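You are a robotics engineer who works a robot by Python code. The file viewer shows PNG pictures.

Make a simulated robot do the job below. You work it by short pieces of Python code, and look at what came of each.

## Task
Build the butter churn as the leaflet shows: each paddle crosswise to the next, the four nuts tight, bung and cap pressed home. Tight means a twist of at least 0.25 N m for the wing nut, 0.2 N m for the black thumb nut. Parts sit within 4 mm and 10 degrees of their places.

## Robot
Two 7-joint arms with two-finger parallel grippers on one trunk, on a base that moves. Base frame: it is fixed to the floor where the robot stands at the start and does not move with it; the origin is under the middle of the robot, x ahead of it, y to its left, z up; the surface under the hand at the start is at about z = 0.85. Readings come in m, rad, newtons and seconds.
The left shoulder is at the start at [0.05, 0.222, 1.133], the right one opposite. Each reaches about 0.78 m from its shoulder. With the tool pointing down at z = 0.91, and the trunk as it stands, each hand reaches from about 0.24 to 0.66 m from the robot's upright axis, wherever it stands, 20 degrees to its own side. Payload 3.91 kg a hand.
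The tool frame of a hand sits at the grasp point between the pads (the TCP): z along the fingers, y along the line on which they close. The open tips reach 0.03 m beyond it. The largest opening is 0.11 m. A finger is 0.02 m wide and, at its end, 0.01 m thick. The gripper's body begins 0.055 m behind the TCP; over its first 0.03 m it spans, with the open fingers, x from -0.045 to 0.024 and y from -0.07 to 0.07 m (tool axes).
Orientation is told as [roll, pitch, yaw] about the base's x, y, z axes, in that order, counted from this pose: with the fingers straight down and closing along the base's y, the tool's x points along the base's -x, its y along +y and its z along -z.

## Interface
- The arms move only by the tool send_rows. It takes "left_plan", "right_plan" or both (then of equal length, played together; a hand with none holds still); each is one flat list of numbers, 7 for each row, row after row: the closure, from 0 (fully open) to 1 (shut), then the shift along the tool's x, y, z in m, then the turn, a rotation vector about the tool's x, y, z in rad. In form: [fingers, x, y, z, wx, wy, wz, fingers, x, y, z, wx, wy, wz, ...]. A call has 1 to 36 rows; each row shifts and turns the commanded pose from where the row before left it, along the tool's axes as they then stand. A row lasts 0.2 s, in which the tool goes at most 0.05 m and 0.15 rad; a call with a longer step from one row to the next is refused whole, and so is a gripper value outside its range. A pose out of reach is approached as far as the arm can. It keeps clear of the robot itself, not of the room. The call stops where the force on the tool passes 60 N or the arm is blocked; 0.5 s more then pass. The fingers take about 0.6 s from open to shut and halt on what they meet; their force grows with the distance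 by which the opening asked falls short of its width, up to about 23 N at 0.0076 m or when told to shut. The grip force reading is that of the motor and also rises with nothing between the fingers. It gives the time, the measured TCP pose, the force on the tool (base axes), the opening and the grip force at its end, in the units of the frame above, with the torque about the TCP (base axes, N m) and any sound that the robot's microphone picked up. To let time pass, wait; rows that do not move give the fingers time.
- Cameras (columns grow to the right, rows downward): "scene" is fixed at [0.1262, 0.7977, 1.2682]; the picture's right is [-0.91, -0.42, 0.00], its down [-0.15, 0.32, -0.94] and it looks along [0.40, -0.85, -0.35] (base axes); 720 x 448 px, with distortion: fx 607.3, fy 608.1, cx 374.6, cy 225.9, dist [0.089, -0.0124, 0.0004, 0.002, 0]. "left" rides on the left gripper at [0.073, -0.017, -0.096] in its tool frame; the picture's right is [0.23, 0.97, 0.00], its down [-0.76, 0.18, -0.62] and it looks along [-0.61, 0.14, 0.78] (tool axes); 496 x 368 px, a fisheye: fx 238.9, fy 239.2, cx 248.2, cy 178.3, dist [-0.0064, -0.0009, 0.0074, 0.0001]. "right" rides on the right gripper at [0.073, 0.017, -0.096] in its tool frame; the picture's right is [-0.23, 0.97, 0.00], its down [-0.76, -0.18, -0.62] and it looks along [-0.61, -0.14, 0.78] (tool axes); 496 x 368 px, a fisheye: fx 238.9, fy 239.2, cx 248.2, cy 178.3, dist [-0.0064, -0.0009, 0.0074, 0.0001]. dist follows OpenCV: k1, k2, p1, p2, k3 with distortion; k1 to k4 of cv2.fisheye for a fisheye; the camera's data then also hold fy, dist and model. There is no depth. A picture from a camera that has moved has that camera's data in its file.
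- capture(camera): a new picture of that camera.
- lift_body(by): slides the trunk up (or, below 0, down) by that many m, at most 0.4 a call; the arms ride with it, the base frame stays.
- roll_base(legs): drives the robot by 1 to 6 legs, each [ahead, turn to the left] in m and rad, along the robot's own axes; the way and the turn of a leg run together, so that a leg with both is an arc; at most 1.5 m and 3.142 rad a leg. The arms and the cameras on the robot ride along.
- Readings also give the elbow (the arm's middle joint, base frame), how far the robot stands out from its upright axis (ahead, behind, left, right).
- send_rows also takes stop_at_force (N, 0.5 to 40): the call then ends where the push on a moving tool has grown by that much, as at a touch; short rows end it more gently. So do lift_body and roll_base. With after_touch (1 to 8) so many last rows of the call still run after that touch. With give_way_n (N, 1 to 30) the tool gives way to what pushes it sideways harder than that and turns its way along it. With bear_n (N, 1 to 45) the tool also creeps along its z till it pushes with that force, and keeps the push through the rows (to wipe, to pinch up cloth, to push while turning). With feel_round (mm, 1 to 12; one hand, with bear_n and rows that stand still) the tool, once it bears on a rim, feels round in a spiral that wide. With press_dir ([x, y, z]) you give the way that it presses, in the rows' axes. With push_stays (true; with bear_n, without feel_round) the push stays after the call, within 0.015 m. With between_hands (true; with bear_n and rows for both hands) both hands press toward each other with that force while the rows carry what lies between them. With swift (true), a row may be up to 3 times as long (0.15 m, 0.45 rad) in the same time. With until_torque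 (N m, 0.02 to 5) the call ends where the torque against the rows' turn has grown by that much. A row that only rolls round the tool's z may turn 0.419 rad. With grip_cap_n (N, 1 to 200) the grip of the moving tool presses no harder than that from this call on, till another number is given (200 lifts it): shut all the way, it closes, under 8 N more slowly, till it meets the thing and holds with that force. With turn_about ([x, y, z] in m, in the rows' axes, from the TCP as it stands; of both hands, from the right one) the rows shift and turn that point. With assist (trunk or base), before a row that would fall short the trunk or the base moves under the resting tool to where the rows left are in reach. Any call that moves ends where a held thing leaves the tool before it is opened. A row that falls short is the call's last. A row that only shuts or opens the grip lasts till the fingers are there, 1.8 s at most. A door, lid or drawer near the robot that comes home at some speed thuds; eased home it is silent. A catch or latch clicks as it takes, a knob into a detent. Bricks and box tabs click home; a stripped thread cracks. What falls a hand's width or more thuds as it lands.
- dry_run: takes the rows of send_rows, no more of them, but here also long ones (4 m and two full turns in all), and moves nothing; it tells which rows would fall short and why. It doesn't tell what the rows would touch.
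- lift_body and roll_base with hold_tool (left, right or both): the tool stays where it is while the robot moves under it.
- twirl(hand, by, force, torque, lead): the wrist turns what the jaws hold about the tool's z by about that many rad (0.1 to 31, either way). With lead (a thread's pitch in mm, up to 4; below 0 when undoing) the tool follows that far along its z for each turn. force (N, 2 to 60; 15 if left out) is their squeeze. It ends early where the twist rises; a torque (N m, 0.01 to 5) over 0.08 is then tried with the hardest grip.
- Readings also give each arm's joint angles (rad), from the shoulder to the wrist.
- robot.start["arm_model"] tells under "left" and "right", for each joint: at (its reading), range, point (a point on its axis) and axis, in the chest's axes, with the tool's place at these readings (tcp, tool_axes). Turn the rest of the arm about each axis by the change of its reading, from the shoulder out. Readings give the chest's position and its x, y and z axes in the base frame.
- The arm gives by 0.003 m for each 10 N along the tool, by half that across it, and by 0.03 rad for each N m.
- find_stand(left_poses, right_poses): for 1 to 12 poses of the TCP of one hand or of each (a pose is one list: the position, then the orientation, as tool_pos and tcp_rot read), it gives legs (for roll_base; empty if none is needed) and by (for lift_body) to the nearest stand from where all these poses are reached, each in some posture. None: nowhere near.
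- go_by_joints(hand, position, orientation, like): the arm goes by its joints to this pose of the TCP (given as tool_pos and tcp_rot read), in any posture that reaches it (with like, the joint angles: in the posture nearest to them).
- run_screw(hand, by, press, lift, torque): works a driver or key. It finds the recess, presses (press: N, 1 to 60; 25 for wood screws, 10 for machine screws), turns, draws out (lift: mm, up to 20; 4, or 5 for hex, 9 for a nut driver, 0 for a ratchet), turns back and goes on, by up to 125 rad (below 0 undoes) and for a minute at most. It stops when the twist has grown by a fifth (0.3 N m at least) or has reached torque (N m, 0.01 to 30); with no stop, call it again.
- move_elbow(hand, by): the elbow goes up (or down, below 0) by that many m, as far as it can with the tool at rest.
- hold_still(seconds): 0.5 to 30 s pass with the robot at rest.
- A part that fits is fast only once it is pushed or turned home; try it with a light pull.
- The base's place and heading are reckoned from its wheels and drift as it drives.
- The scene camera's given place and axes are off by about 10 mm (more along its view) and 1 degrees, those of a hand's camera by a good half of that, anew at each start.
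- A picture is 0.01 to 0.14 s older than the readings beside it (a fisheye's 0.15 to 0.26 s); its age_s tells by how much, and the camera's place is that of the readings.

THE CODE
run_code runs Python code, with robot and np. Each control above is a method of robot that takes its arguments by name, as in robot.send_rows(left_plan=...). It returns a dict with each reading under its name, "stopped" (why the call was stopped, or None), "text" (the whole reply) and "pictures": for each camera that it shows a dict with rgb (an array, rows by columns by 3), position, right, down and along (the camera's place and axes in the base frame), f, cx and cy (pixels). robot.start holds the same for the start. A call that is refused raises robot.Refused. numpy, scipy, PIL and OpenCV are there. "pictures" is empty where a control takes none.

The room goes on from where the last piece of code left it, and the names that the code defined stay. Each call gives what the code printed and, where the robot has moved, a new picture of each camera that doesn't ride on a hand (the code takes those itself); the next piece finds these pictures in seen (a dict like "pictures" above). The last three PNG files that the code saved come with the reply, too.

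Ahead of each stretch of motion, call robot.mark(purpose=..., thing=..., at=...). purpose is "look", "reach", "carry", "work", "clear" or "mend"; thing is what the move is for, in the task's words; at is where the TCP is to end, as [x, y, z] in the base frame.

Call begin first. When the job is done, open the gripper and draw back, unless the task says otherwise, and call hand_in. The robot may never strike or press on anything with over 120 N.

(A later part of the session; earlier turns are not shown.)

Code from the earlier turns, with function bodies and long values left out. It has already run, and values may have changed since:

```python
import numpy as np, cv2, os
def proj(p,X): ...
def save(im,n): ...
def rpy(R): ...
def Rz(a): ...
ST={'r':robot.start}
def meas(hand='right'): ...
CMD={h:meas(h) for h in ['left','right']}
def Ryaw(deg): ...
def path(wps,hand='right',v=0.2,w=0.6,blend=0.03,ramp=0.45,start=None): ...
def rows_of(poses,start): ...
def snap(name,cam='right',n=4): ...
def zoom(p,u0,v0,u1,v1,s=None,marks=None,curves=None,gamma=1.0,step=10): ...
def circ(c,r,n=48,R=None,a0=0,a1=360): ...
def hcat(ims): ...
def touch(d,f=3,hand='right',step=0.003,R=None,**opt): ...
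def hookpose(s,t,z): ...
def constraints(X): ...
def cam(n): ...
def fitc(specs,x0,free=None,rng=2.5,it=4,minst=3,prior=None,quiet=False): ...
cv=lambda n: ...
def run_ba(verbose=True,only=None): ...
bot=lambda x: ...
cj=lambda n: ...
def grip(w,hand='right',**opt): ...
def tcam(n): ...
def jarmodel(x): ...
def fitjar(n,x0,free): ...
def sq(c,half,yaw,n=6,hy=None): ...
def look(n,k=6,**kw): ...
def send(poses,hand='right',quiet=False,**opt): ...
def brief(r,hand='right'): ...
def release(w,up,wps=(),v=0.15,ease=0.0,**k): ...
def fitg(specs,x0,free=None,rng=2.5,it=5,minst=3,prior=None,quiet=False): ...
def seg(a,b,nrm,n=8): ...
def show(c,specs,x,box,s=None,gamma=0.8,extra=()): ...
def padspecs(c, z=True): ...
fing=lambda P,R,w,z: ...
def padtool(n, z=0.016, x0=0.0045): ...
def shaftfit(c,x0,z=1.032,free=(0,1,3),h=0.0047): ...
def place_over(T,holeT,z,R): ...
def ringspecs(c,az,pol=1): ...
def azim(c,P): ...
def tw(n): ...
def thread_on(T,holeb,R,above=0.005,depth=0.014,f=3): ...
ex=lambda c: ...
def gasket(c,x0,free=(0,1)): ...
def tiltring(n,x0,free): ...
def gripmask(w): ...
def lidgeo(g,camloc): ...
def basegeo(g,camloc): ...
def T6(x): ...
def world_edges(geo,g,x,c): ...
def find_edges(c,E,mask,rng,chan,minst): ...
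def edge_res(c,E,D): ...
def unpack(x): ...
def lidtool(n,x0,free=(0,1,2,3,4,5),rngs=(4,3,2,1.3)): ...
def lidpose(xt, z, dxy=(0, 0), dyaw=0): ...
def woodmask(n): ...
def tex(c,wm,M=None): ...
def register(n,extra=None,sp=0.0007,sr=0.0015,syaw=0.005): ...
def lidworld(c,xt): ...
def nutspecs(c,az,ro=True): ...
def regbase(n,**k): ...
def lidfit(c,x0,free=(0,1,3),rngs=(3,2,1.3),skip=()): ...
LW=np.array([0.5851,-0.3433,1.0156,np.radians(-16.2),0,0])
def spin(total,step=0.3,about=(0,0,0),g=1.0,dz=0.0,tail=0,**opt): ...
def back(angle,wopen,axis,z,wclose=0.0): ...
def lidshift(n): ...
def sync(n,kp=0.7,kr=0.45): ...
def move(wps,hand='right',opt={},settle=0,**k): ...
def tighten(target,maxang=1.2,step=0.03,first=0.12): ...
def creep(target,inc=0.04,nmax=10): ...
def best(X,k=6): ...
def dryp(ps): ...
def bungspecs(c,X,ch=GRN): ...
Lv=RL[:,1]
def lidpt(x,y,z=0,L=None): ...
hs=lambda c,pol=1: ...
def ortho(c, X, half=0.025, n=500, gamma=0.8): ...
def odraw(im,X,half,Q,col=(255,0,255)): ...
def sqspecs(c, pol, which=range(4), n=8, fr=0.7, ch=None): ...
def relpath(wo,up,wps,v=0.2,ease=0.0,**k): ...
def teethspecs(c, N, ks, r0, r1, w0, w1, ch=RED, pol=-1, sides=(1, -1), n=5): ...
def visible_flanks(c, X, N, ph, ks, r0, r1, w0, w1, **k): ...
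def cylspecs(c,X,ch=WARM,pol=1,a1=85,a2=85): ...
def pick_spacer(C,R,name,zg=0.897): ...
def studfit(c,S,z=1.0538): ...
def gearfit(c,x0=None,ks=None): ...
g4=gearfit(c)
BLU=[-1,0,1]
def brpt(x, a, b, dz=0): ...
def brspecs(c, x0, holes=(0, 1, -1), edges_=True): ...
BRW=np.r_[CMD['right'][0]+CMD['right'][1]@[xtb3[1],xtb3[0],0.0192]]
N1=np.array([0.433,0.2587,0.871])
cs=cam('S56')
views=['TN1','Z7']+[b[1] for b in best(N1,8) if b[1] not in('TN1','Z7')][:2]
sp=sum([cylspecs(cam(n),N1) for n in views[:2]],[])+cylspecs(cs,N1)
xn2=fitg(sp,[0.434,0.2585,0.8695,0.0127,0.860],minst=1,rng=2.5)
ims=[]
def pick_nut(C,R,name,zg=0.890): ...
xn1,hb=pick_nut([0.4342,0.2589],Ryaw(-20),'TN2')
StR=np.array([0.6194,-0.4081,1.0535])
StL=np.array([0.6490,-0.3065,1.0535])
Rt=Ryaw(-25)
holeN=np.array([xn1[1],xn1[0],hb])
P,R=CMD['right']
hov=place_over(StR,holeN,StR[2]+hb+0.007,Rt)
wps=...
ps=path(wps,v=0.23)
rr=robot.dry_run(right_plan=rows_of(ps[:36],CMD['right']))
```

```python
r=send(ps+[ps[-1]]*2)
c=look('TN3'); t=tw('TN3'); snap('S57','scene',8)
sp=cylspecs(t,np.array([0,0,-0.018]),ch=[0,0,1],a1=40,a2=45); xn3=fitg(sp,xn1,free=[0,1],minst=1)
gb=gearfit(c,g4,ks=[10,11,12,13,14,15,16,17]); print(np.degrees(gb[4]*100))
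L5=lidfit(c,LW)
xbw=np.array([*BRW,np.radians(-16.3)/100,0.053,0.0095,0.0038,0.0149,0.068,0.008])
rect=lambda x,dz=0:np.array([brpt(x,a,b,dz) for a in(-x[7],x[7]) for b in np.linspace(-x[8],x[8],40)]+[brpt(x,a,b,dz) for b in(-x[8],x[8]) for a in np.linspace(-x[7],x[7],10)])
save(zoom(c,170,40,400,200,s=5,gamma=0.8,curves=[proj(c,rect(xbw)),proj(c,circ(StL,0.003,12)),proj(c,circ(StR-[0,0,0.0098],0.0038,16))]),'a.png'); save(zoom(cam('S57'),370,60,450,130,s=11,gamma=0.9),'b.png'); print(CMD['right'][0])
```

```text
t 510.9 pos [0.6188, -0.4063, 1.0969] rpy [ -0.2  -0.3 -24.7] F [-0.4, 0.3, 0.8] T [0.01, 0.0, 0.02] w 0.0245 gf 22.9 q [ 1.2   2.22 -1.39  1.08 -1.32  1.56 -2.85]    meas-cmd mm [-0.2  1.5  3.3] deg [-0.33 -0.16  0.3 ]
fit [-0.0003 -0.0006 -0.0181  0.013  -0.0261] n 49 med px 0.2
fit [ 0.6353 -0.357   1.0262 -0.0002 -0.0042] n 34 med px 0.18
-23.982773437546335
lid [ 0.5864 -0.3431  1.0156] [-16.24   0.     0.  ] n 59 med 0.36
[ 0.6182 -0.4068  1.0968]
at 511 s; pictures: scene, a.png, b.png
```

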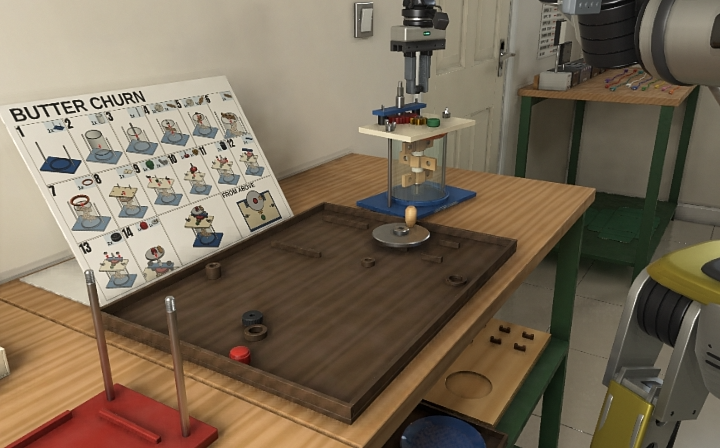

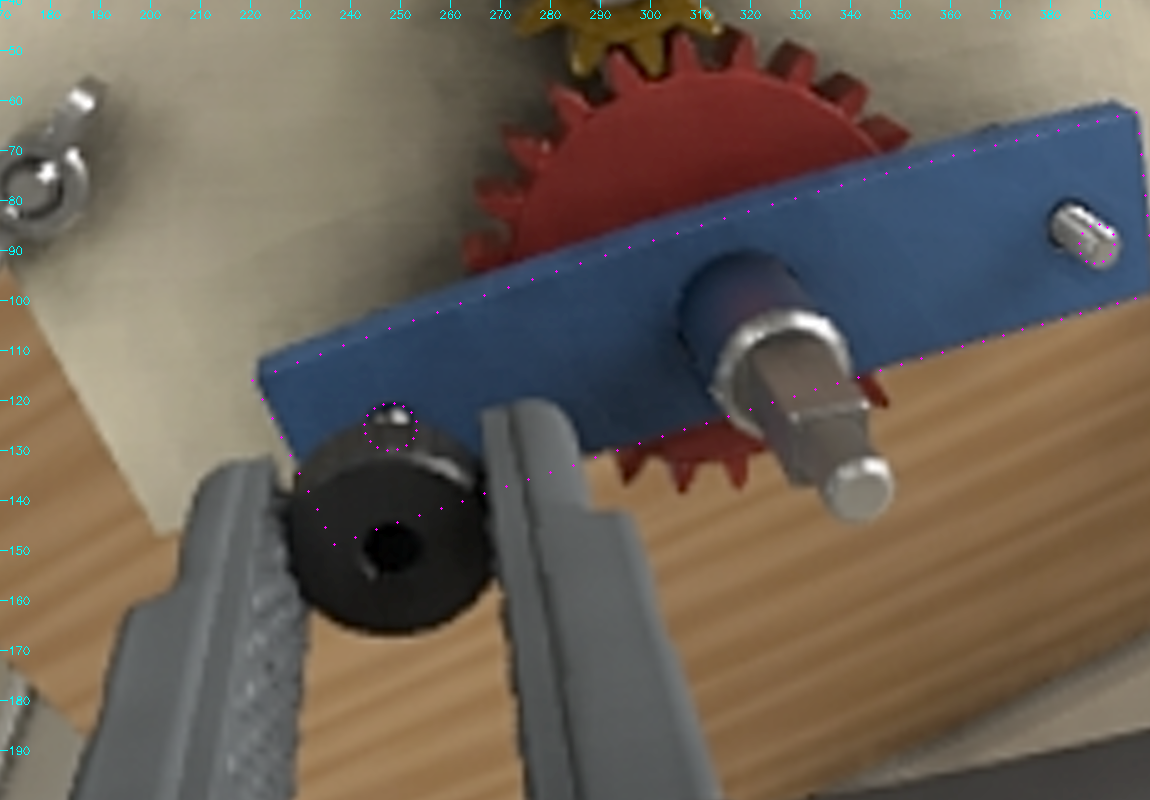

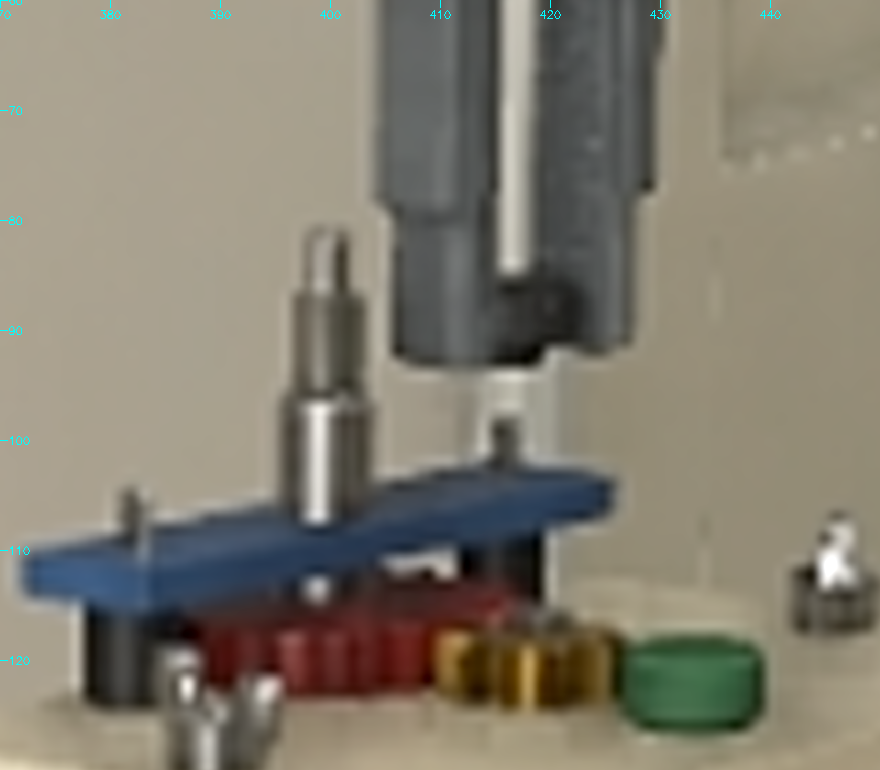

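```python
def bredges(c,x0,spec):
    o=[]; v=Rz(x0[3]*100).T@(c['position']-np.array(x0[:3]))
    for kind,s,b0,b1 in spec:
        if kind=='long':
            near=s*v[0]>x0[7]; o.append((c,(lambda s,near,b0,b1:lambda x,dr:np.array([brpt(x,s*(x[7]+dr),b,-x[9] if near else 0) for b in np.linspace(b0,b1,16)]))(s,near,b0,b1),-1,BLU))
        else:
            near=s*v[1]>x0[8]; o.append((c,(lambda s,near,b0,b1:lambda x,dr:np.array([brpt(x,a,s*(x[8]+dr),-x[9] if near else 0) for a in np.linspace(b0,b1,10)]))(s,near,b0,b1),-1,BLU))
    return o
spb=bredges(c,xbw,[('long',-1,-0.064,0.062),('long',1,0.008,0.062),('end',1,-0.012,0.012),('end',-1,-0.013,0.0)])
xbn=fitg(spb,xbw,free=[0,1,3]); xbz=fitg(spb,xbw,free=[0,1,2,3]); print(np.degrees(xbn[3]*100))
az=azim(c,StL); s1=[(c,lambda x,dr:circ(x[:3],x[3]+dr,16,None,az+95,az+265),1,BLU)]; xl=fitg(s1,[StL[0]+0.0007,StL[1],1.0533,0.003],free=[0,1],rng=2,minst=2)
az=azim(c,StR); s2=[(c,lambda x,dr:circ(x[:3],x[3]+dr,16,None,az-70,az+70),1,BLU)]; xh=fitg(s2,[StR[0]+0.0007,StR[1],1.0439,0.0038],free=[0,1],rng=2,minst=2)
print('right stud by left',xl[:2]-0.106*Lv[:2],'by bridge',brpt(xbn,0,-0.053),'hole',xh[:2])
P,R=CMD['right']; print('nut axis',P+R@[xn3[1],xn3[0],hb])
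save(hcat([show(c,s2,xh,(235,112,262,137),s=22,extra=[circ([0.6203,-0.4079,z],0.003,30) for z in(1.0439,)]),show(c,s1,xl,(374,75,401,100),s=22)]),'a.png')
```

```text
fit [ 0.6346 -0.3573  1.0439 -0.0028  0.053   0.0095  0.0038  0.0149  0.068   0.008 ] n 50 med px 0.09
fit [ 0.6346 -0.3573  1.044  -0.0028  0.053   0.0095  0.0038  0.0149  0.068   0.008 ] n 50 med px 0.1
-16.320461971416083
fit [ 0.6501 -0.3059  1.0533  0.003 ] n 16 med px 0.01
fit [ 0.6195 -0.4083  1.0439  0.0038] n 16 med px 0.01
right stud by left [ 0.6205 -0.4077] by bridge [ 0.6197 -0.4082  1.0439] hole [ 0.6195 -0.4083]
nut axis [ 0.6187 -0.4075  1.0637]
at 511 s; pictures: a.png
```

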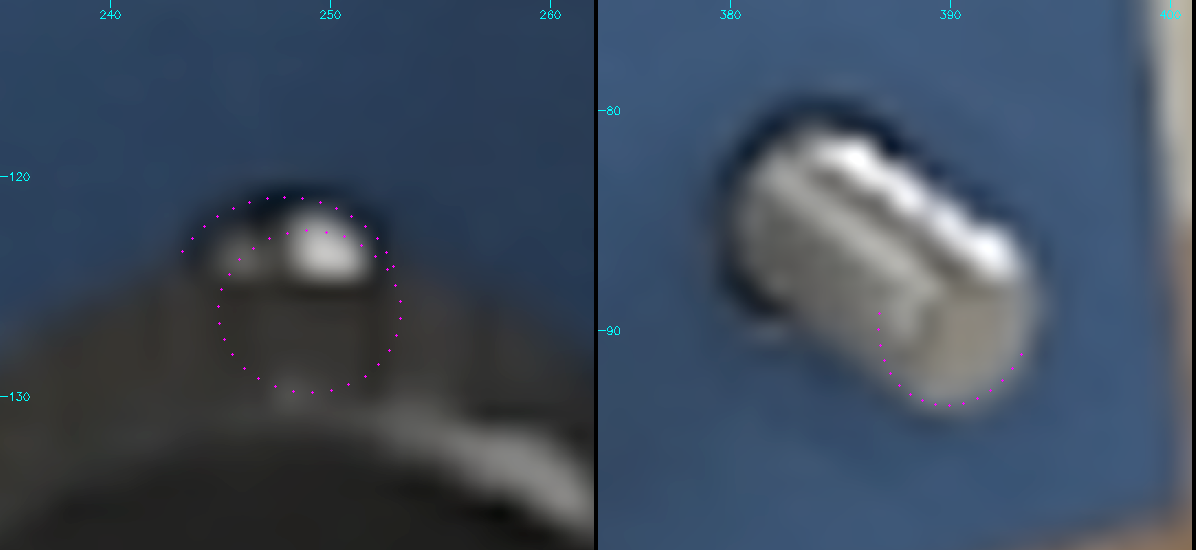

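```python
P,R=CMD['right']; d=np.array([0.0012,-0.0007,0])
send([(P+d+[0,0,-0.003],R,1.0),(P+d+[0,0,-0.006],R,1.0)])
r=touch([0,0,-0.014],f=4,step=0.002)
print('nut bottom z',meas()[0][2]-hb)
c=look('TN4'); t=tw('TN4'); snap('S58','scene',8)
xn4=fitg(cylspecs(t,np.array([0,0,-0.018]),ch=[0,0,1],a1=40,a2=45),xn3,free=[0,1],minst=1)
xb4=fitg(bredges(c,xbn,[('long',-1,-0.064,0.062),('long',1,0.008,0.062),('end',1,-0.012,0.012)]),xbn,free=[0,1,3])
P,R=CMD['right']; print('nut axis',P+R@[xn4[1],xn4[0],hb],'hole',brpt(xb4,0,-0.053))
save(hcat([zoom(c,200,95,300,185,s=6,gamma=0.7),zoom(cam('S58'),385,75,445,125,s=10.8,gamma=0.9)]),'a.png')
```

```text
t 511.6 pos [0.6205, -0.4071, 1.0882] rpy [ -0.2  -0.3 -24.7] F [0.1, 0.1, 1.1] T [0.02, 0.0, 0.02] w 0.0245 gf 22.7 q [ 1.21  2.21 -1.41  1.07 -1.32  1.55 -2.85]    meas-cmd mm [ 1.1  0.4 -2.6] deg [-0.05 -0.    0.05]
t 513.5 pos [0.6198, -0.4091, 1.0782] rpy [ -0.1  -0.3 -24.7] F [0.9, -0.4, -0.3] T [0.0, -0.02, 0.02] w 0.0245 gf 22.8 q [ 1.24  2.2  -1.44  1.08 -1.34  1.54 -2.85]
   >> stopped in row 7 (right hand): touch    meas-cmd mm [ 0.2 -0.8  0. ] deg [ 0.05 -0.05  0.05]
nut bottom z 1.045109519955297
fit [-0.0001 -0.0006 -0.0181  0.013  -0.0261] n 39 med px 0.18
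fit [ 0.6338 -0.3581  1.0439 -0.0028  0.053   0.0095  0.0038  0.0149  0.068   0.008 ] n 40 med px 0.11
nut axis [ 0.6202 -0.4092  1.0452] hole [ 0.619  -0.409   1.0439]
at 514 s; pictures: scene, a.png
```

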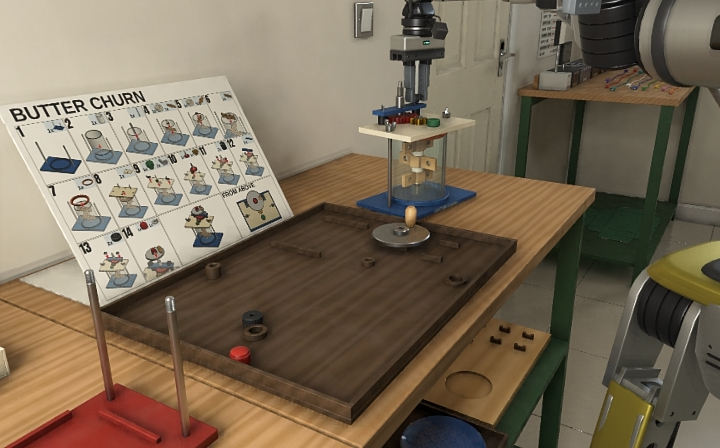

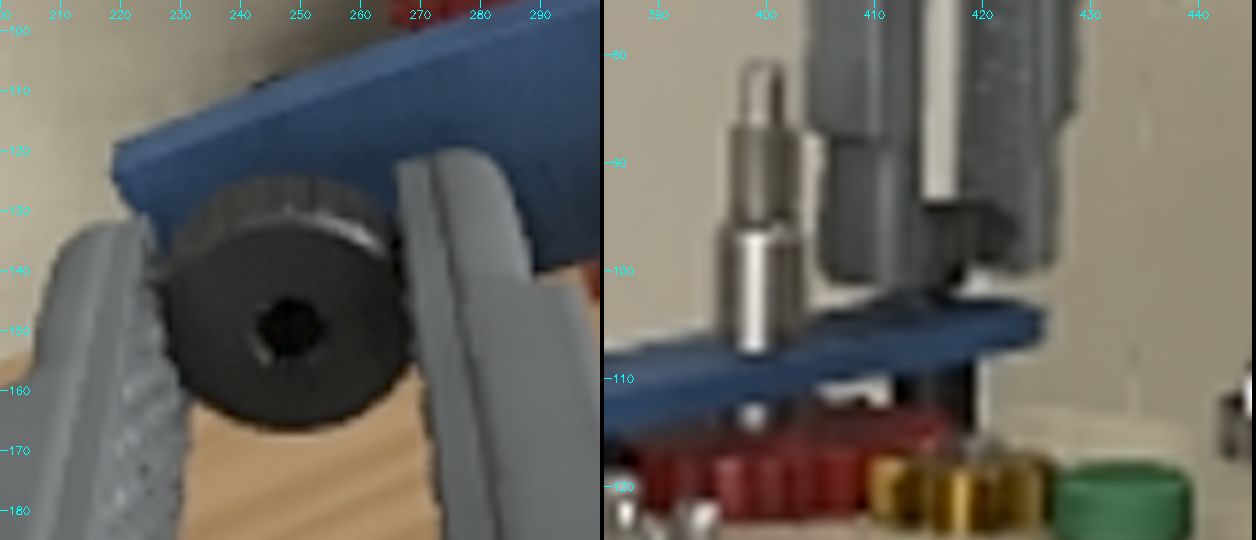

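```python
robot.mark(purpose='work',thing='black thumb nut',at=[0.6198,-0.4088,1.077])
P,R=CMD['right']; send([(P+[0,0,-0.0008],R,1.0)],grip_cap_n=12)
r=spin(6.2,0.28,about=(-0.0005,-0.0001,0),dz=0.0011,until_torque=0.08)
print('nut bottom z',meas()[0][2]-hb)
c=look('TN5'); t=tw('TN5'); snap('S59','scene',8)
save(hcat([zoom(c,200,95,300,185,s=6,gamma=0.7),zoom(cam('S59'),385,75,445,125,s=10.8,gamma=0.9)]),'a.png')
```

```text
t 514.0 pos [0.6197, -0.409, 1.0782] rpy [ -0.2  -0.4 -24.6] F [1.3, -3.1, 1.2] T [0.02, -0.04, 0.0] w 0.0249 gf 11.4 q [ 1.24  2.21 -1.44  1.08 -1.34  1.54 -2.85]    meas-cmd mm [ 0.1 -0.3  0.7] deg [-0.11 -0.09  0.11]
t 519.3 pos [0.6196, -0.4086, 1.0774] rpy [ -0.1  -0.1 -20.3] F [-0.5, -0.2, 0.4] T [-0.04, 0.02, -0.01] w 0.0249 gf 12.5 q [ 0.41  2.22 -1.64  1.07 -0.39  1.15  3.02]
    turned 5.87 dz mm -0.8 meas-cmd [0.  0.1 1. ]
nut bottom z 1.044309519955297
at 519 s; pictures: scene, a.png
```

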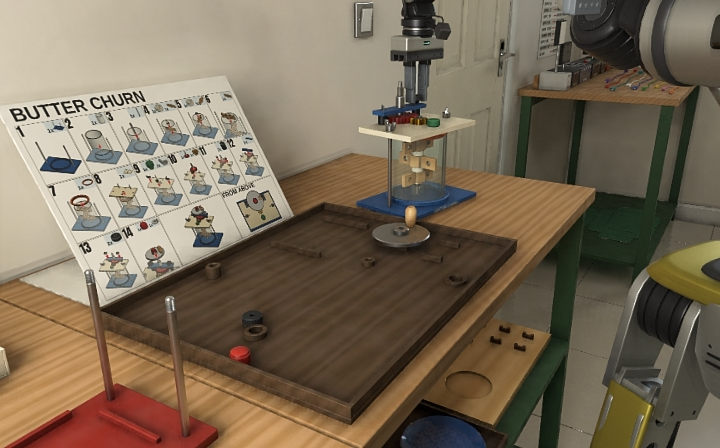

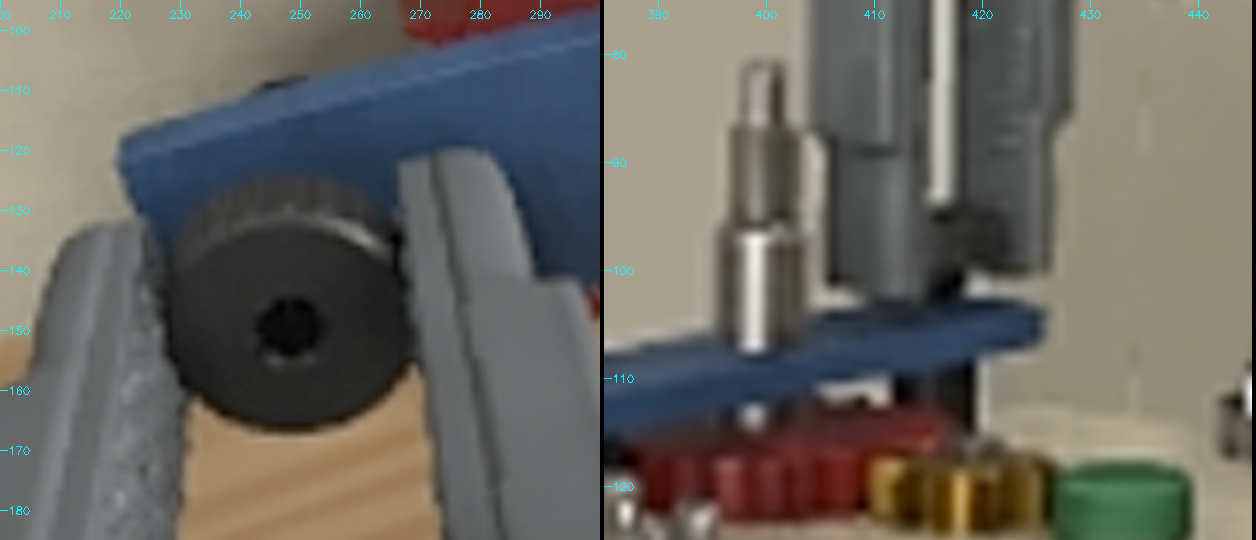

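```python
print(ST['r']['right_elbow'])
axR=np.array([0.6198,-0.4087])
back(5.6,0.034,axR,1.0775)
r=spin(5.6,0.28,dz=0.0010,until_torque=0.08)
print(ST['r']['right_elbow'])
c=look('TN6'); t=tw('TN6'); snap('S60','scene',8)
xn6=fitg(cylspecs(t,np.array([0,0,-0.018]),ch=[0,0,1],a1=40,a2=45),xn4,free=[0,1],minst=1)
save(hcat([zoom(c,200,95,300,185,s=6,gamma=0.7),zoom(cam('S60'),385,75,445,125,s=10.8,gamma=0.9)]),'a.png')
```

```text
[0.3812, -0.276, 1.3669]
t 524.2 pos [0.6195, -0.4088, 1.0779] rpy [  0.1  -0.2 -59. ] F [-0.3, 0.1, -0.4] T [-0.08, 0.01, 0.0] w 0.0251 gf 11.2 q [ 1.12  2.21 -1.47  1.07 -1.22  1.47 -2.28]
t 528.9 pos [0.6196, -0.4085, 1.0769] rpy [ -0.2  -0.3 -20.3] F [1.5, -0.2, 2.0] T [-0.05, 0.02, 0.03] w 0.0251 gf 11.0 q [ 0.24  2.21 -1.68  1.08 -0.17  1.12  2.91]
    turned 5.19 dz mm -1.0 meas-cmd [-0.2  0.2  0.4]
[0.3976, -0.2577, 1.3774]
fit [-0.0003 -0.0002 -0.0181  0.013  -0.0261] n 51 med px 0.2
at 529 s; pictures: scene, a.png
```

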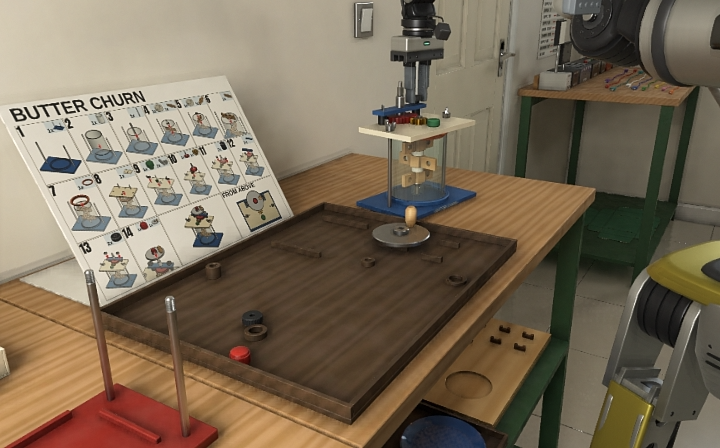

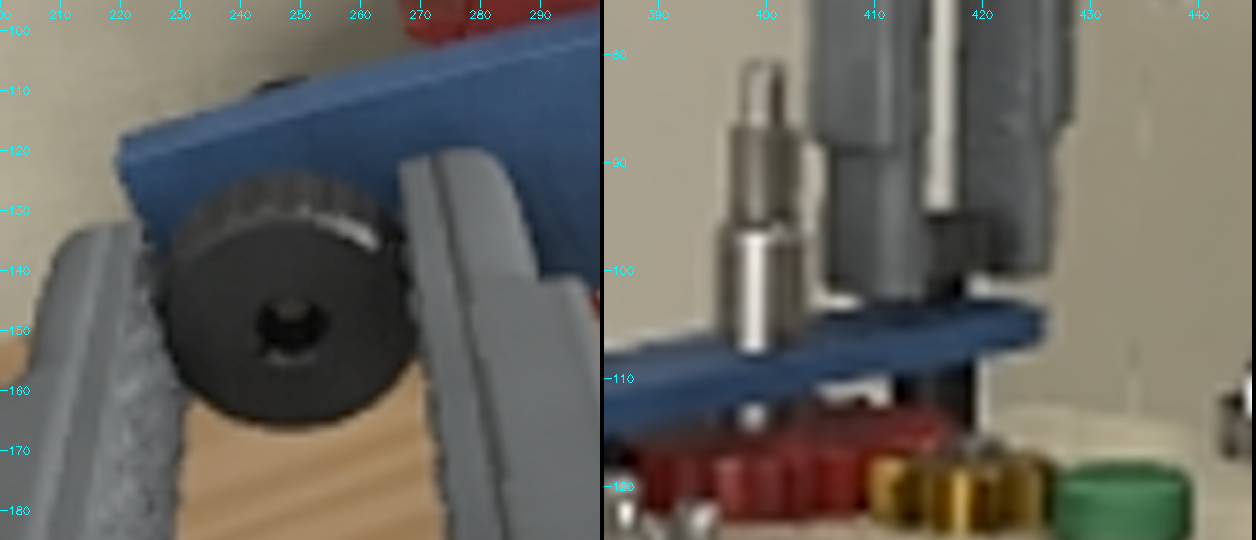

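```python
back(6.1,0.034,axR,1.0775)
r=spin(5.2,0.26,dz=0.0009,until_torque=0.08)
c=look('TN7'); t=tw('TN7'); snap('S61','scene',8)
save(hcat([zoom(c,200,95,300,185,s=6,gamma=0.7),zoom(cam('S61'),385,75,445,125,s=10.8,gamma=0.9)]),'a.png')
```

```text
t 534.2 pos [0.6199, -0.4089, 1.0769] rpy [  0.2  -0.2 -30.7] F [0.3, -0.3, 0.3] T [0.02, 0.0, 0.02] w 0.0251 gf 10.7 q [ 1.15  2.21 -1.46  1.07 -1.24  1.48 -2.77]
t 538.8 pos [0.6202, -0.4084, 1.0768] rpy [-0.1  0.1 31.2] F [-1.5, 1.2, 0.1] T [-0.03, -0.03, 0.01] w 0.025 gf 10.6 q [ 0.45  2.22 -1.63  1.07 -0.44  1.16  2.15]
    turned 4.91 dz mm -0.1 meas-cmd [0.4 0.3 0.2]
at 539 s; pictures: scene, a.png
```

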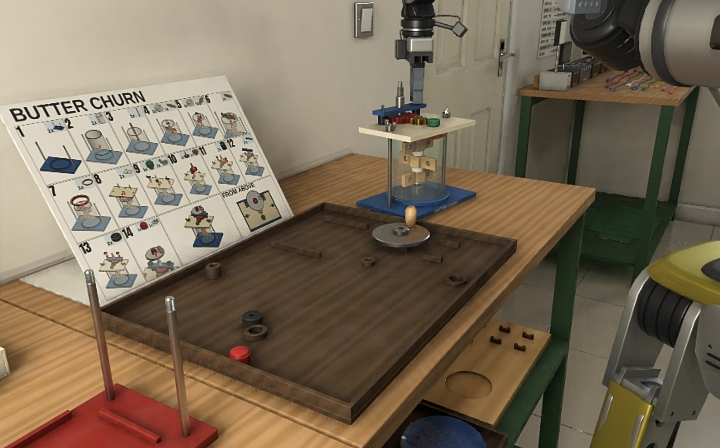

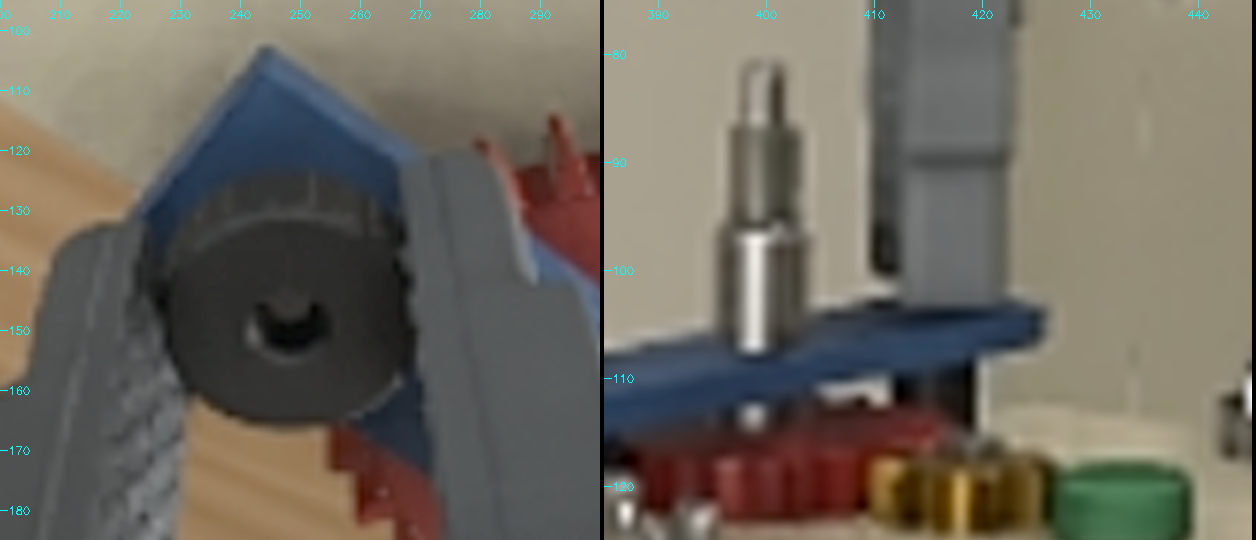

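```python
back(5.2,0.034,axR,1.0772)
r=spin(5.2,0.24,dz=0.0008,until_torque=0.08)
c=look('TN8'); t=tw('TN8'); snap('S62','scene',8)
save(hcat([zoom(c,200,95,300,185,s=6,gamma=0.7),zoom(cam('S62'),385,75,445,125,s=10.8,gamma=0.9)]),'a.png')
```

```text
t 543.5 pos [0.6203, -0.4091, 1.0773] rpy [  0.1  -0.1 -30.7] F [1.4, 0.5, 0.2] T [0.08, -0.05, 0.02] w 0.0248 gf 11.2 q [ 1.17  2.2  -1.47  1.07 -1.25  1.49 -2.76]
t 548.5 pos [0.6203, -0.4076, 1.0758] rpy [-0.1 -0.3 31.5] F [-0.7, 4.1, 0.2] T [0.03, 0.05, 0.01] w 0.0248 gf 10.0 q [ 0.46  2.22 -1.64  1.07 -0.44  1.16  2.14]
    turned 4.91 dz mm -1.5 meas-cmd [ 0.5  1.1 -0.6]
at 548 s; pictures: scene, a.png
```

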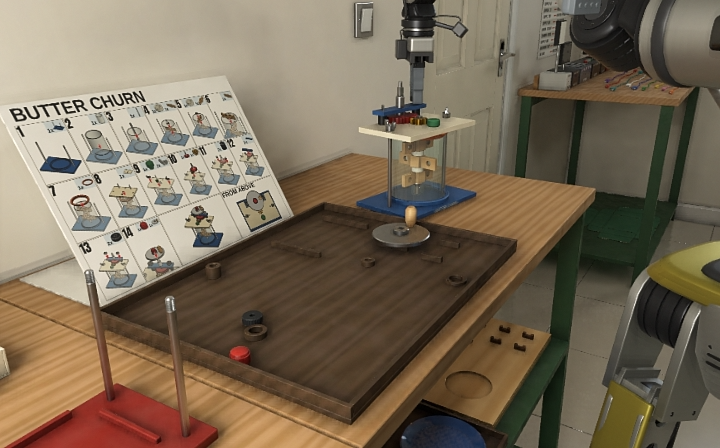

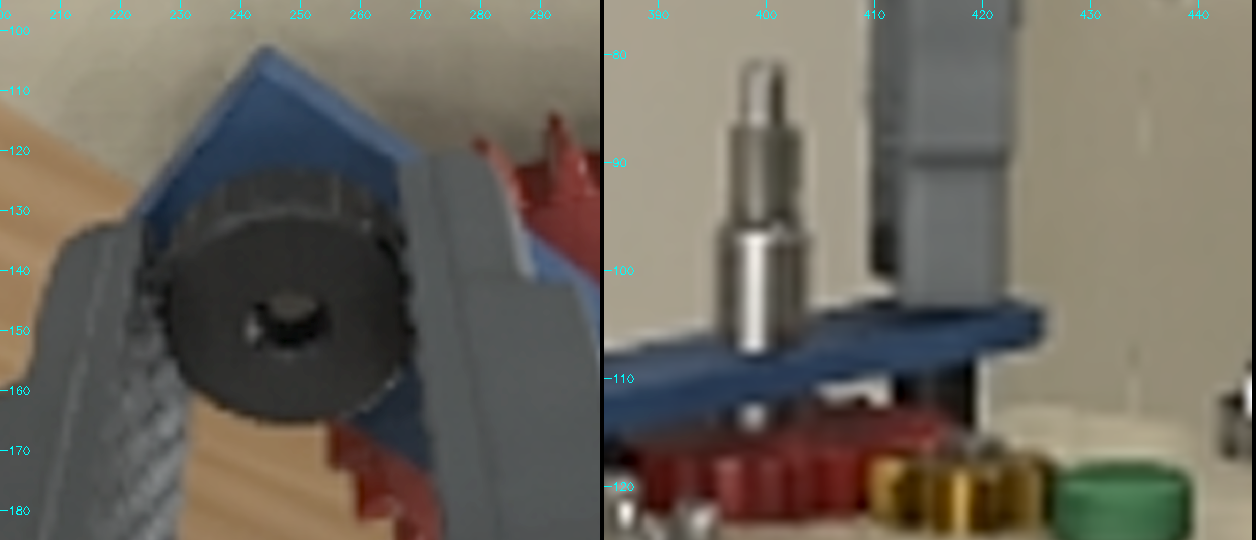

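```python
back(5.2,0.034,axR,1.0770)
r=spin(5.2,0.24,dz=0.0008,until_torque=0.08)
c=look('TN9'); t=tw('TN9'); snap('S63','scene',8)
save(hcat([zoom(c,200,95,300,185,s=6,gamma=0.7),zoom(cam('S63'),385,75,445,125,s=10.8,gamma=0.9)]),'a.png')
```

```text
t 553.4 pos [0.6206, -0.4083, 1.0779] rpy [  0.2  -0.3 -30.7] F [1.4, 0.3, 0.2] T [-0.05, 0.0, 0.01] w 0.0248 gf 11.2 q [ 1.16  2.21 -1.46  1.07 -1.25  1.49 -2.77]
t 556.8 pos [0.6189, -0.4081, 1.0774] rpy [  0.1  -0.1 154.2] F [-0.2, 1.2, 0.1] T [0.09, -0.04, -0.01] w 0.0246 gf 11.5 q [ 0.85  2.22 -1.54  1.08 -0.92  1.32  0.2 ]
   >> stopped in row 15 (right hand): the torque grew by the amount asked; the commanded pose is now the measured one
    turned 2.97 dz mm -0.5 meas-cmd [-0.9  0.6  0. ]
at 557 s; pictures: scene, a.png
```

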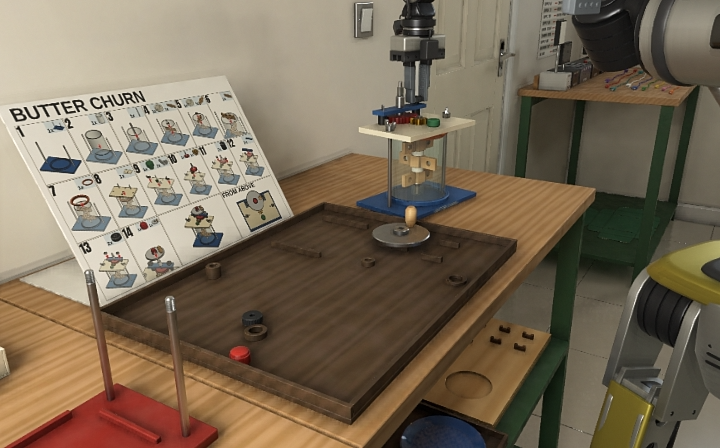

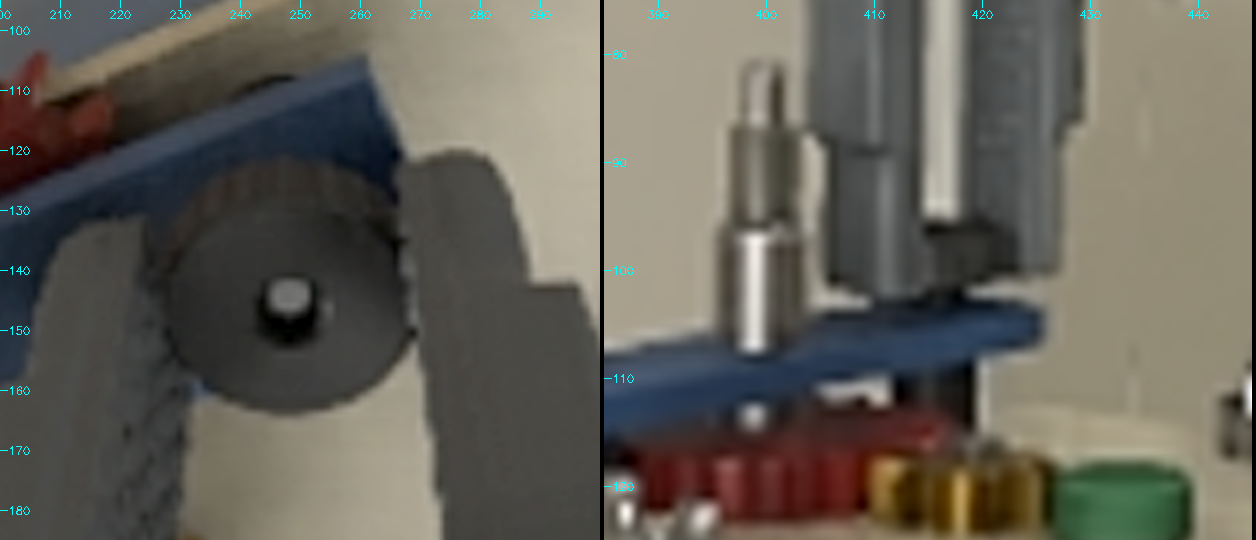

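```python
P,R=CMD['right']; send([(P,R,1.0)]*2,grip_cap_n=200)
r=creep(0.29,0.04,8)
c=look('TN10'); save(zoom(c,200,95,300,185,s=6,gamma=0.7),'a.png')
```

```text
t 557.3 pos [0.6189, -0.4081, 1.0774] rpy [  0.1  -0.2 154.4] F [0.8, 0.2, -0.2] T [-0.02, 0.04, 0.02] w 0.0247 gf 22.4 q [ 0.85  2.22 -1.54  1.07 -0.92  1.32  0.2 ]    meas-cmd mm [ 0.1  0.1 -0.8] deg [ 0.03 -0.    0.14]
t 558.0 pos [0.6189, -0.4081, 1.0774] rpy [  0.1  -0.1 152.2] F [0.1, -0.1, -0.7] T [0.01, 0.03, 0.1] w 0.0242 gf 22.6 q [ 0.84  2.22 -1.54  1.07 -0.91  1.32  0.23]
    turned 0.03 dz mm 0.0 meas-cmd [ 0.1  0.1 -0.8]
t 558.7 pos [0.6189, -0.4081, 1.0774] rpy [  0.2   0.  149.9] F [-1.6, 0.8, -0.1] T [-0.02, 0.02, 0.11] w 0.0242 gf 22.2 q [ 0.84  2.22 -1.54  1.07 -0.9   1.32  0.27]
    turned 0.04 dz mm 0.0 meas-cmd [ 0.1  0.1 -0.8]
t 559.4 pos [0.6189, -0.4081, 1.0774] rpy [  0.1  -0.1 147.7] F [0.3, -0.2, 0.3] T [-0.01, 0.01, 0.13] w 0.0242 gf 22.4 q [ 0.83  2.22 -1.54  1.07 -0.89  1.31  0.31]
    turned 0.04 dz mm 0.0 meas-cmd [ 0.1  0.1 -0.8]
t 560.3 pos [0.619, -0.408, 1.0774] rpy [  0.   -0.1 145.5] F [0.8, 0.4, 0.2] T [-0.12, 0.14, 0.17] w 0.0242 gf 22.5 q [ 0.83  2.22 -1.54  1.07 -0.89  1.31  0.34]
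    turned 0.03 dz mm 0.0 meas-cmd [ 0.2  0.2 -0.8]
t 561.0 pos [0.619, -0.408, 1.0774] rpy [  0.   -0.3 143.2] F [-0.8, 2.1, -0.1] T [-0.02, 0.0, 0.14] w 0.0242 gf 22.5 q [ 0.82  2.22 -1.55  1.07 -0.88  1.31  0.38]
    turned 0.04 dz mm 0.0 meas-cmd [ 0.2  0.2 -0.8]
t 561.7 pos [0.619, -0.408, 1.0774] rpy [  0.   -0.2 140.9] F [-1.0, 0.9, -0.2] T [0.09, -0.02, 0.14] w 0.0242 gf 22.0 q [ 0.81  2.22 -1.55  1.07 -0.87  1.31  0.42]
    turned 0.04 dz mm 0.0 meas-cmd [ 0.2  0.2 -0.8]
t 562.6 pos [0.619, -0.408, 1.0774] rpy [ -0.1  -0.2 138.7] F [-0.1, 0.5, 0.3] T [0.06, -0.02, 0.24] w 0.0242 gf 21.8 q [ 0.81  2.22 -1.55  1.07 -0.86  1.3   0.45]
    turned 0.04 dz mm 0.0 meas-cmd [ 0.2  0.2 -0.8]
t 563.3 pos [0.619, -0.408, 1.0773] rpy [ -0.1  -0.2 136.5] F [-0.1, -1.1, 0.5] T [0.08, -0.15, 0.2] w 0.0242 gf 22.4 q [ 0.8   2.22 -1.55  1.07 -0.86  1.3   0.49]
    turned 0.03 dz mm -0.1 meas-cmd [ 0.2  0.2 -0.9]
at 563 s; pictures: scene, a.png
```

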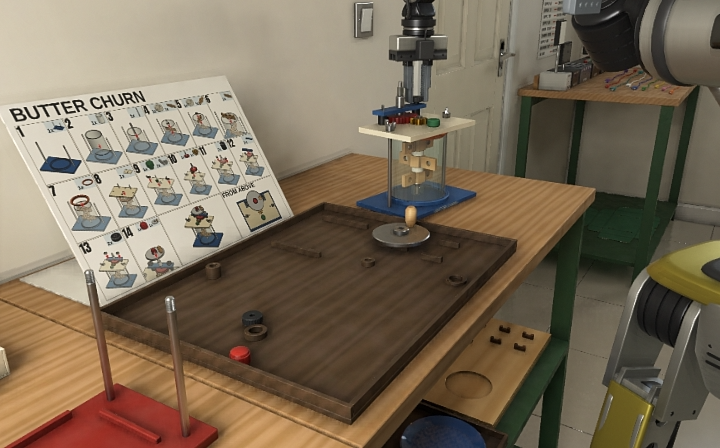

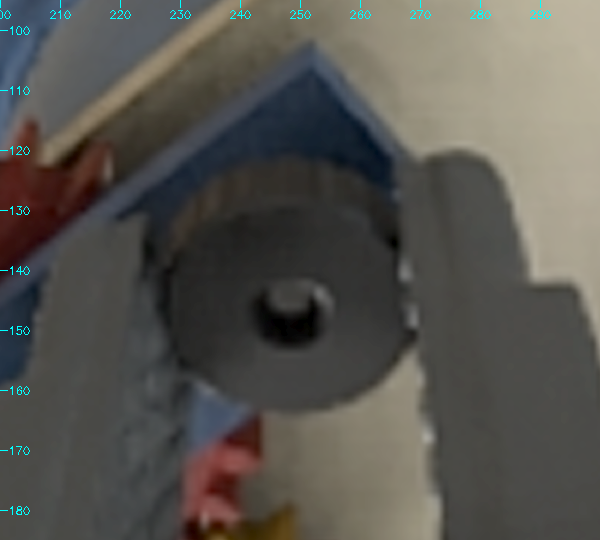

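```python
r=spin(0.26,0.05,tail=1)
if r['right_wrist_torque'][2]<0.30: r=creep(0.30,0.04,4)
c=look('TN11'); save(zoom(c,200,95,300,185,s=6,gamma=0.7),'a.png')
```

```text
t 565.0 pos [0.619, -0.4076, 1.0773] rpy [ -0.2  -0.2 121.6] F [0.4, -1.0, -0.3] T [0.01, 0.02, 0.39] w 0.0244 gf 21.9 q [ 0.75  2.22 -1.56  1.08 -0.8   1.27  0.73]
    turned 0.24 dz mm 0.0 meas-cmd [-0.1  0.6 -0.5]
at 565 s; pictures: scene, a.png
```

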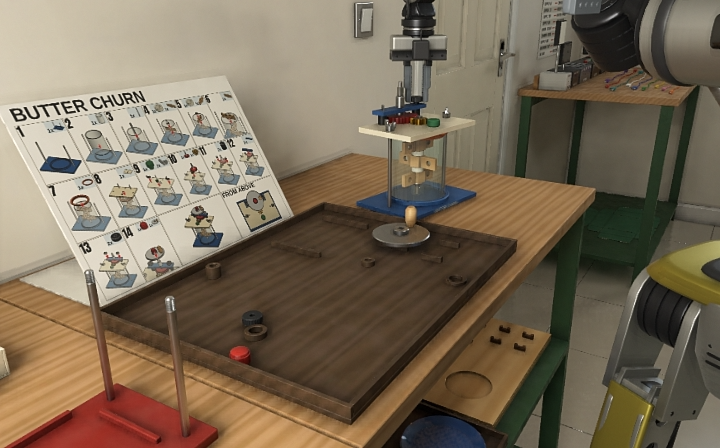

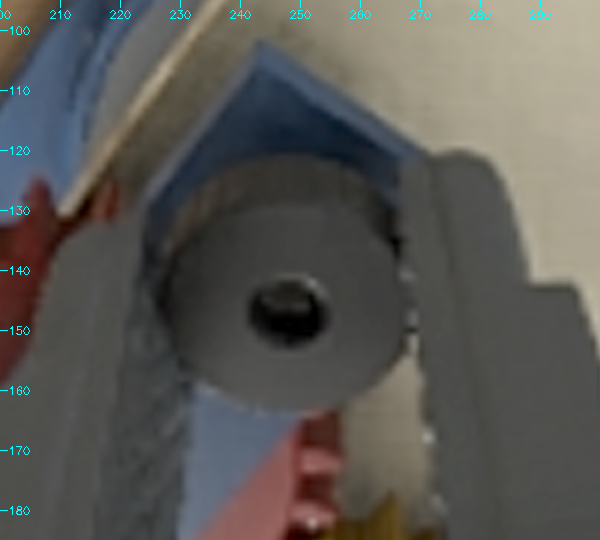

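```python
N2=np.array([0.5734,0.2386,0.871])
robot.mark(purpose='reach',thing='second black thumb nut',at=[0.5734,0.2386,0.89])
ps=relpath(0.036,0.04,[(lidpt(0.0,-0.02,0.125),Ryaw(140),None,0.16),(lidpt(-0.035,0.2,0.10),Ryaw(215),0.044),(np.array([0.572,0.15,1.0]),Ryaw(290),0.044),(N2+[0,0,0.075],Ryaw(314)),(N2+[0,0,0.053],Ryaw(316),0.044,0.1)],v=0.23,w=0.72)
rr=robot.dry_run(right_plan=rows_of(ps[:36],CMD['right'])); print(len(ps),rr['text'][:600])
for p,R_,_ in ps[:10]: print(np.round(Rz(LW[3]).T@(p-LW[:3])-[0,0,0.03],3),round(np.degrees(rpy(R_)[2]),1))
if 'every row is in reach' in rr['text']:
    r=send(ps+[ps[-1]]*2)
    c=look('TM1'); sp=cylspecs(c,N2)
    xn=fitg(sp,[N2[0],N2[1],0.8715,0.013,0.8635],free=[0,1],minst=1,rng=3.5)
    Pq=np.array([xn[0],xn[1],0.89]); Xq=np.array([xn[0],xn[1],0.862])
    save(hcat([show(c,sp,xn,(215,85,285,155),s=9,gamma=0.6),odraw(ortho(c,Xq,half=0.045,n=630,gamma=0.6),Xq,0.045,fing(Pq,Ryaw(316),0.038,0.862),(0,255,0))]),'a.png')
```

```text
32 every row is in reach
[ 0.051 -0.052  0.032] 121.6
[ 0.051 -0.052  0.032] 121.6
[ 0.051 -0.052  0.033] 121.6
[ 0.051 -0.052  0.042] 121.6
[ 0.048 -0.05   0.063] 122.6
[ 0.035 -0.042  0.078] 127.4
[ 0.014 -0.028  0.088] 135.4
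[ 0.    -0.01   0.093] 143.2
[-0.005  0.014  0.091] 151.5
[-0.009  0.038  0.088] 159.7
t 572.2 pos [0.5795, 0.2386, 0.9216] rpy [ -0.1  -0.1 -44.5] F [0.7, 0.0, 0.0] T [0.02, 0.01, 0.02] w 0.0437 gf 0.1 q [ 0.95  0.76 -0.85  1.24 -2.07  1.66 -1.08]    meas-cmd mm [ 6.1  0.  -2.4] deg [-0.12  0.04 -0.52]
fit [0.5743 0.2382 0.8715 0.013  0.8635] n 52 med px 0.3
at 572 s; pictures: scene, a.png
```

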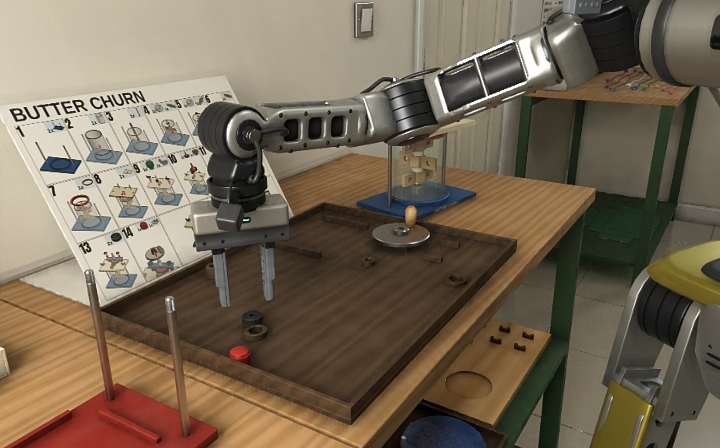

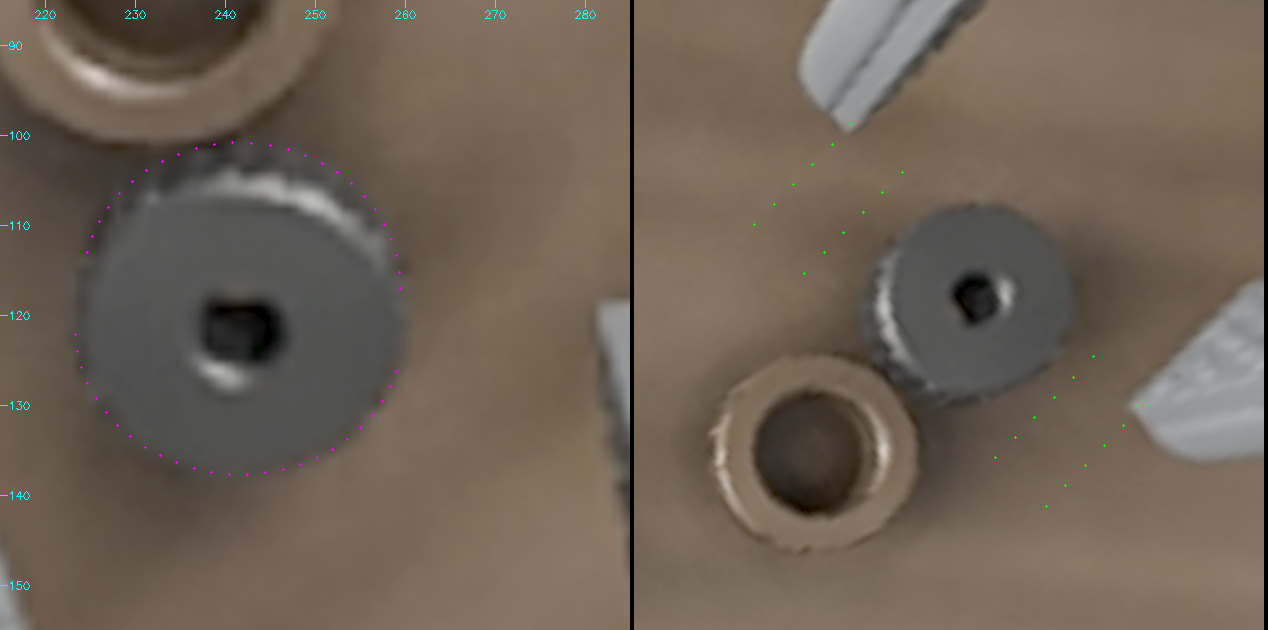

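```python
xm1,hb=pick_nut(xn,Ryaw(316),'TM2'); print(hb)
Rt=Ryaw(-13); holeN=np.array([xm1[1],xm1[0],hb]); StL=np.array([0.6494,-0.3065,1.0535])
robot.mark(purpose='carry',thing='second black thumb nut',at=[0.6494,-0.3065,1.078])
P,R=CMD['right']; hov=place_over(StL,holeN,StL[2]+hb+0.010,Rt)
wps=[(P+[0,0,0.04],R,None,0.13),(np.array([0.585,0.16,1.01]),Ryaw(-38)),(lidpt(0.025,0.22,0.095),Ryaw(-20)),(hov+Lv*0.03+[0,0,0.008],Ryaw(-14)),(hov,Rt,None,0.08)]
ps=path(wps,v=0.23); rr=robot.dry_run(right_plan=rows_of(ps[:36],CMD['right'])); print(len(ps),rr['text'][:600])
if 'every row is in reach' in rr['text'] and 0.023<ST['r']['right_grip_width']<0.027:
    r=send(ps+[ps[-1]]*2)
    c=look('TM3'); t=tw('TM3'); snap('S64','scene',8)
    xm3=fitg(cylspecs(t,np.array([0,0,-0.018]),ch=[0,0,1],a1=40,a2=45),xm1,free=[0,1],minst=1)
    save(zoom(c,100,60,320,230,s=5,gamma=0.8,curves=[proj(c,rect(xbn)),proj(c,circ(StL-[0,0,0.0098],0.003,16))]),'b.png')
```

```text
t 573.4 pos [0.575, 0.2389, 0.8904] rpy [ -0.2  -0.1 -44.1] F [1.0, -0.1, -0.1] T [0.0, 0.01, 0.05] w 0.0376 gf 0.1 q [ 0.9   0.74 -0.87  1.22 -2.09  1.59 -1.09]    meas-cmd mm [0.7 0.7 0.4] deg [-0.2   0.04 -0.12]
t 574.0 pos [0.5749, 0.2387, 0.8904] rpy [ -0.2  -0.1 -44.1] F [0.0, 1.0, 0.1] T [-0.03, 0.0, 0.03] w 0.0249 gf 23.3 q [ 0.9   0.74 -0.87  1.22 -2.09  1.59 -1.09]    meas-cmd mm [0.6 0.5 0.4] deg [-0.2   0.04 -0.12]
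t 574.3 pos [0.5749, 0.2388, 0.8904] rpy [ -0.2  -0.1 -44.1] F [-0.6, 0.5, -0.9] T [0.0, -0.03, 0.0] w 0.0249 gf 23.4 q [ 0.9   0.74 -0.87  1.22 -2.09  1.59 -1.09]    meas-cmd mm [0.6 0.6 0.4] deg [-0.2   0.04 -0.12]
fit [-0.0003 -0.0004 -0.0186  0.013  -0.0266] n 47 med px 0.2
0.03359238731684422
20 every row is in reach
t 578.8 pos [0.6506, -0.3075, 1.0955] rpy [ -0.2   0.3 -13.1] F [0.6, -0.4, -0.1] T [0.02, 0.01, -0.01] w 0.0249 gf 23.3 q [ 0.95  2.15 -1.25  1.25 -1.19  1.47 -2.79]    meas-cmd mm [ 1.5 -1.4 -1.6] deg [-0.09  0.37 -0.12]
fit [-0.0001 -0.0005 -0.0186  0.013  -0.0266] n 51 med px 0.2
at 579 s; pictures: scene, a.png, b.png
```

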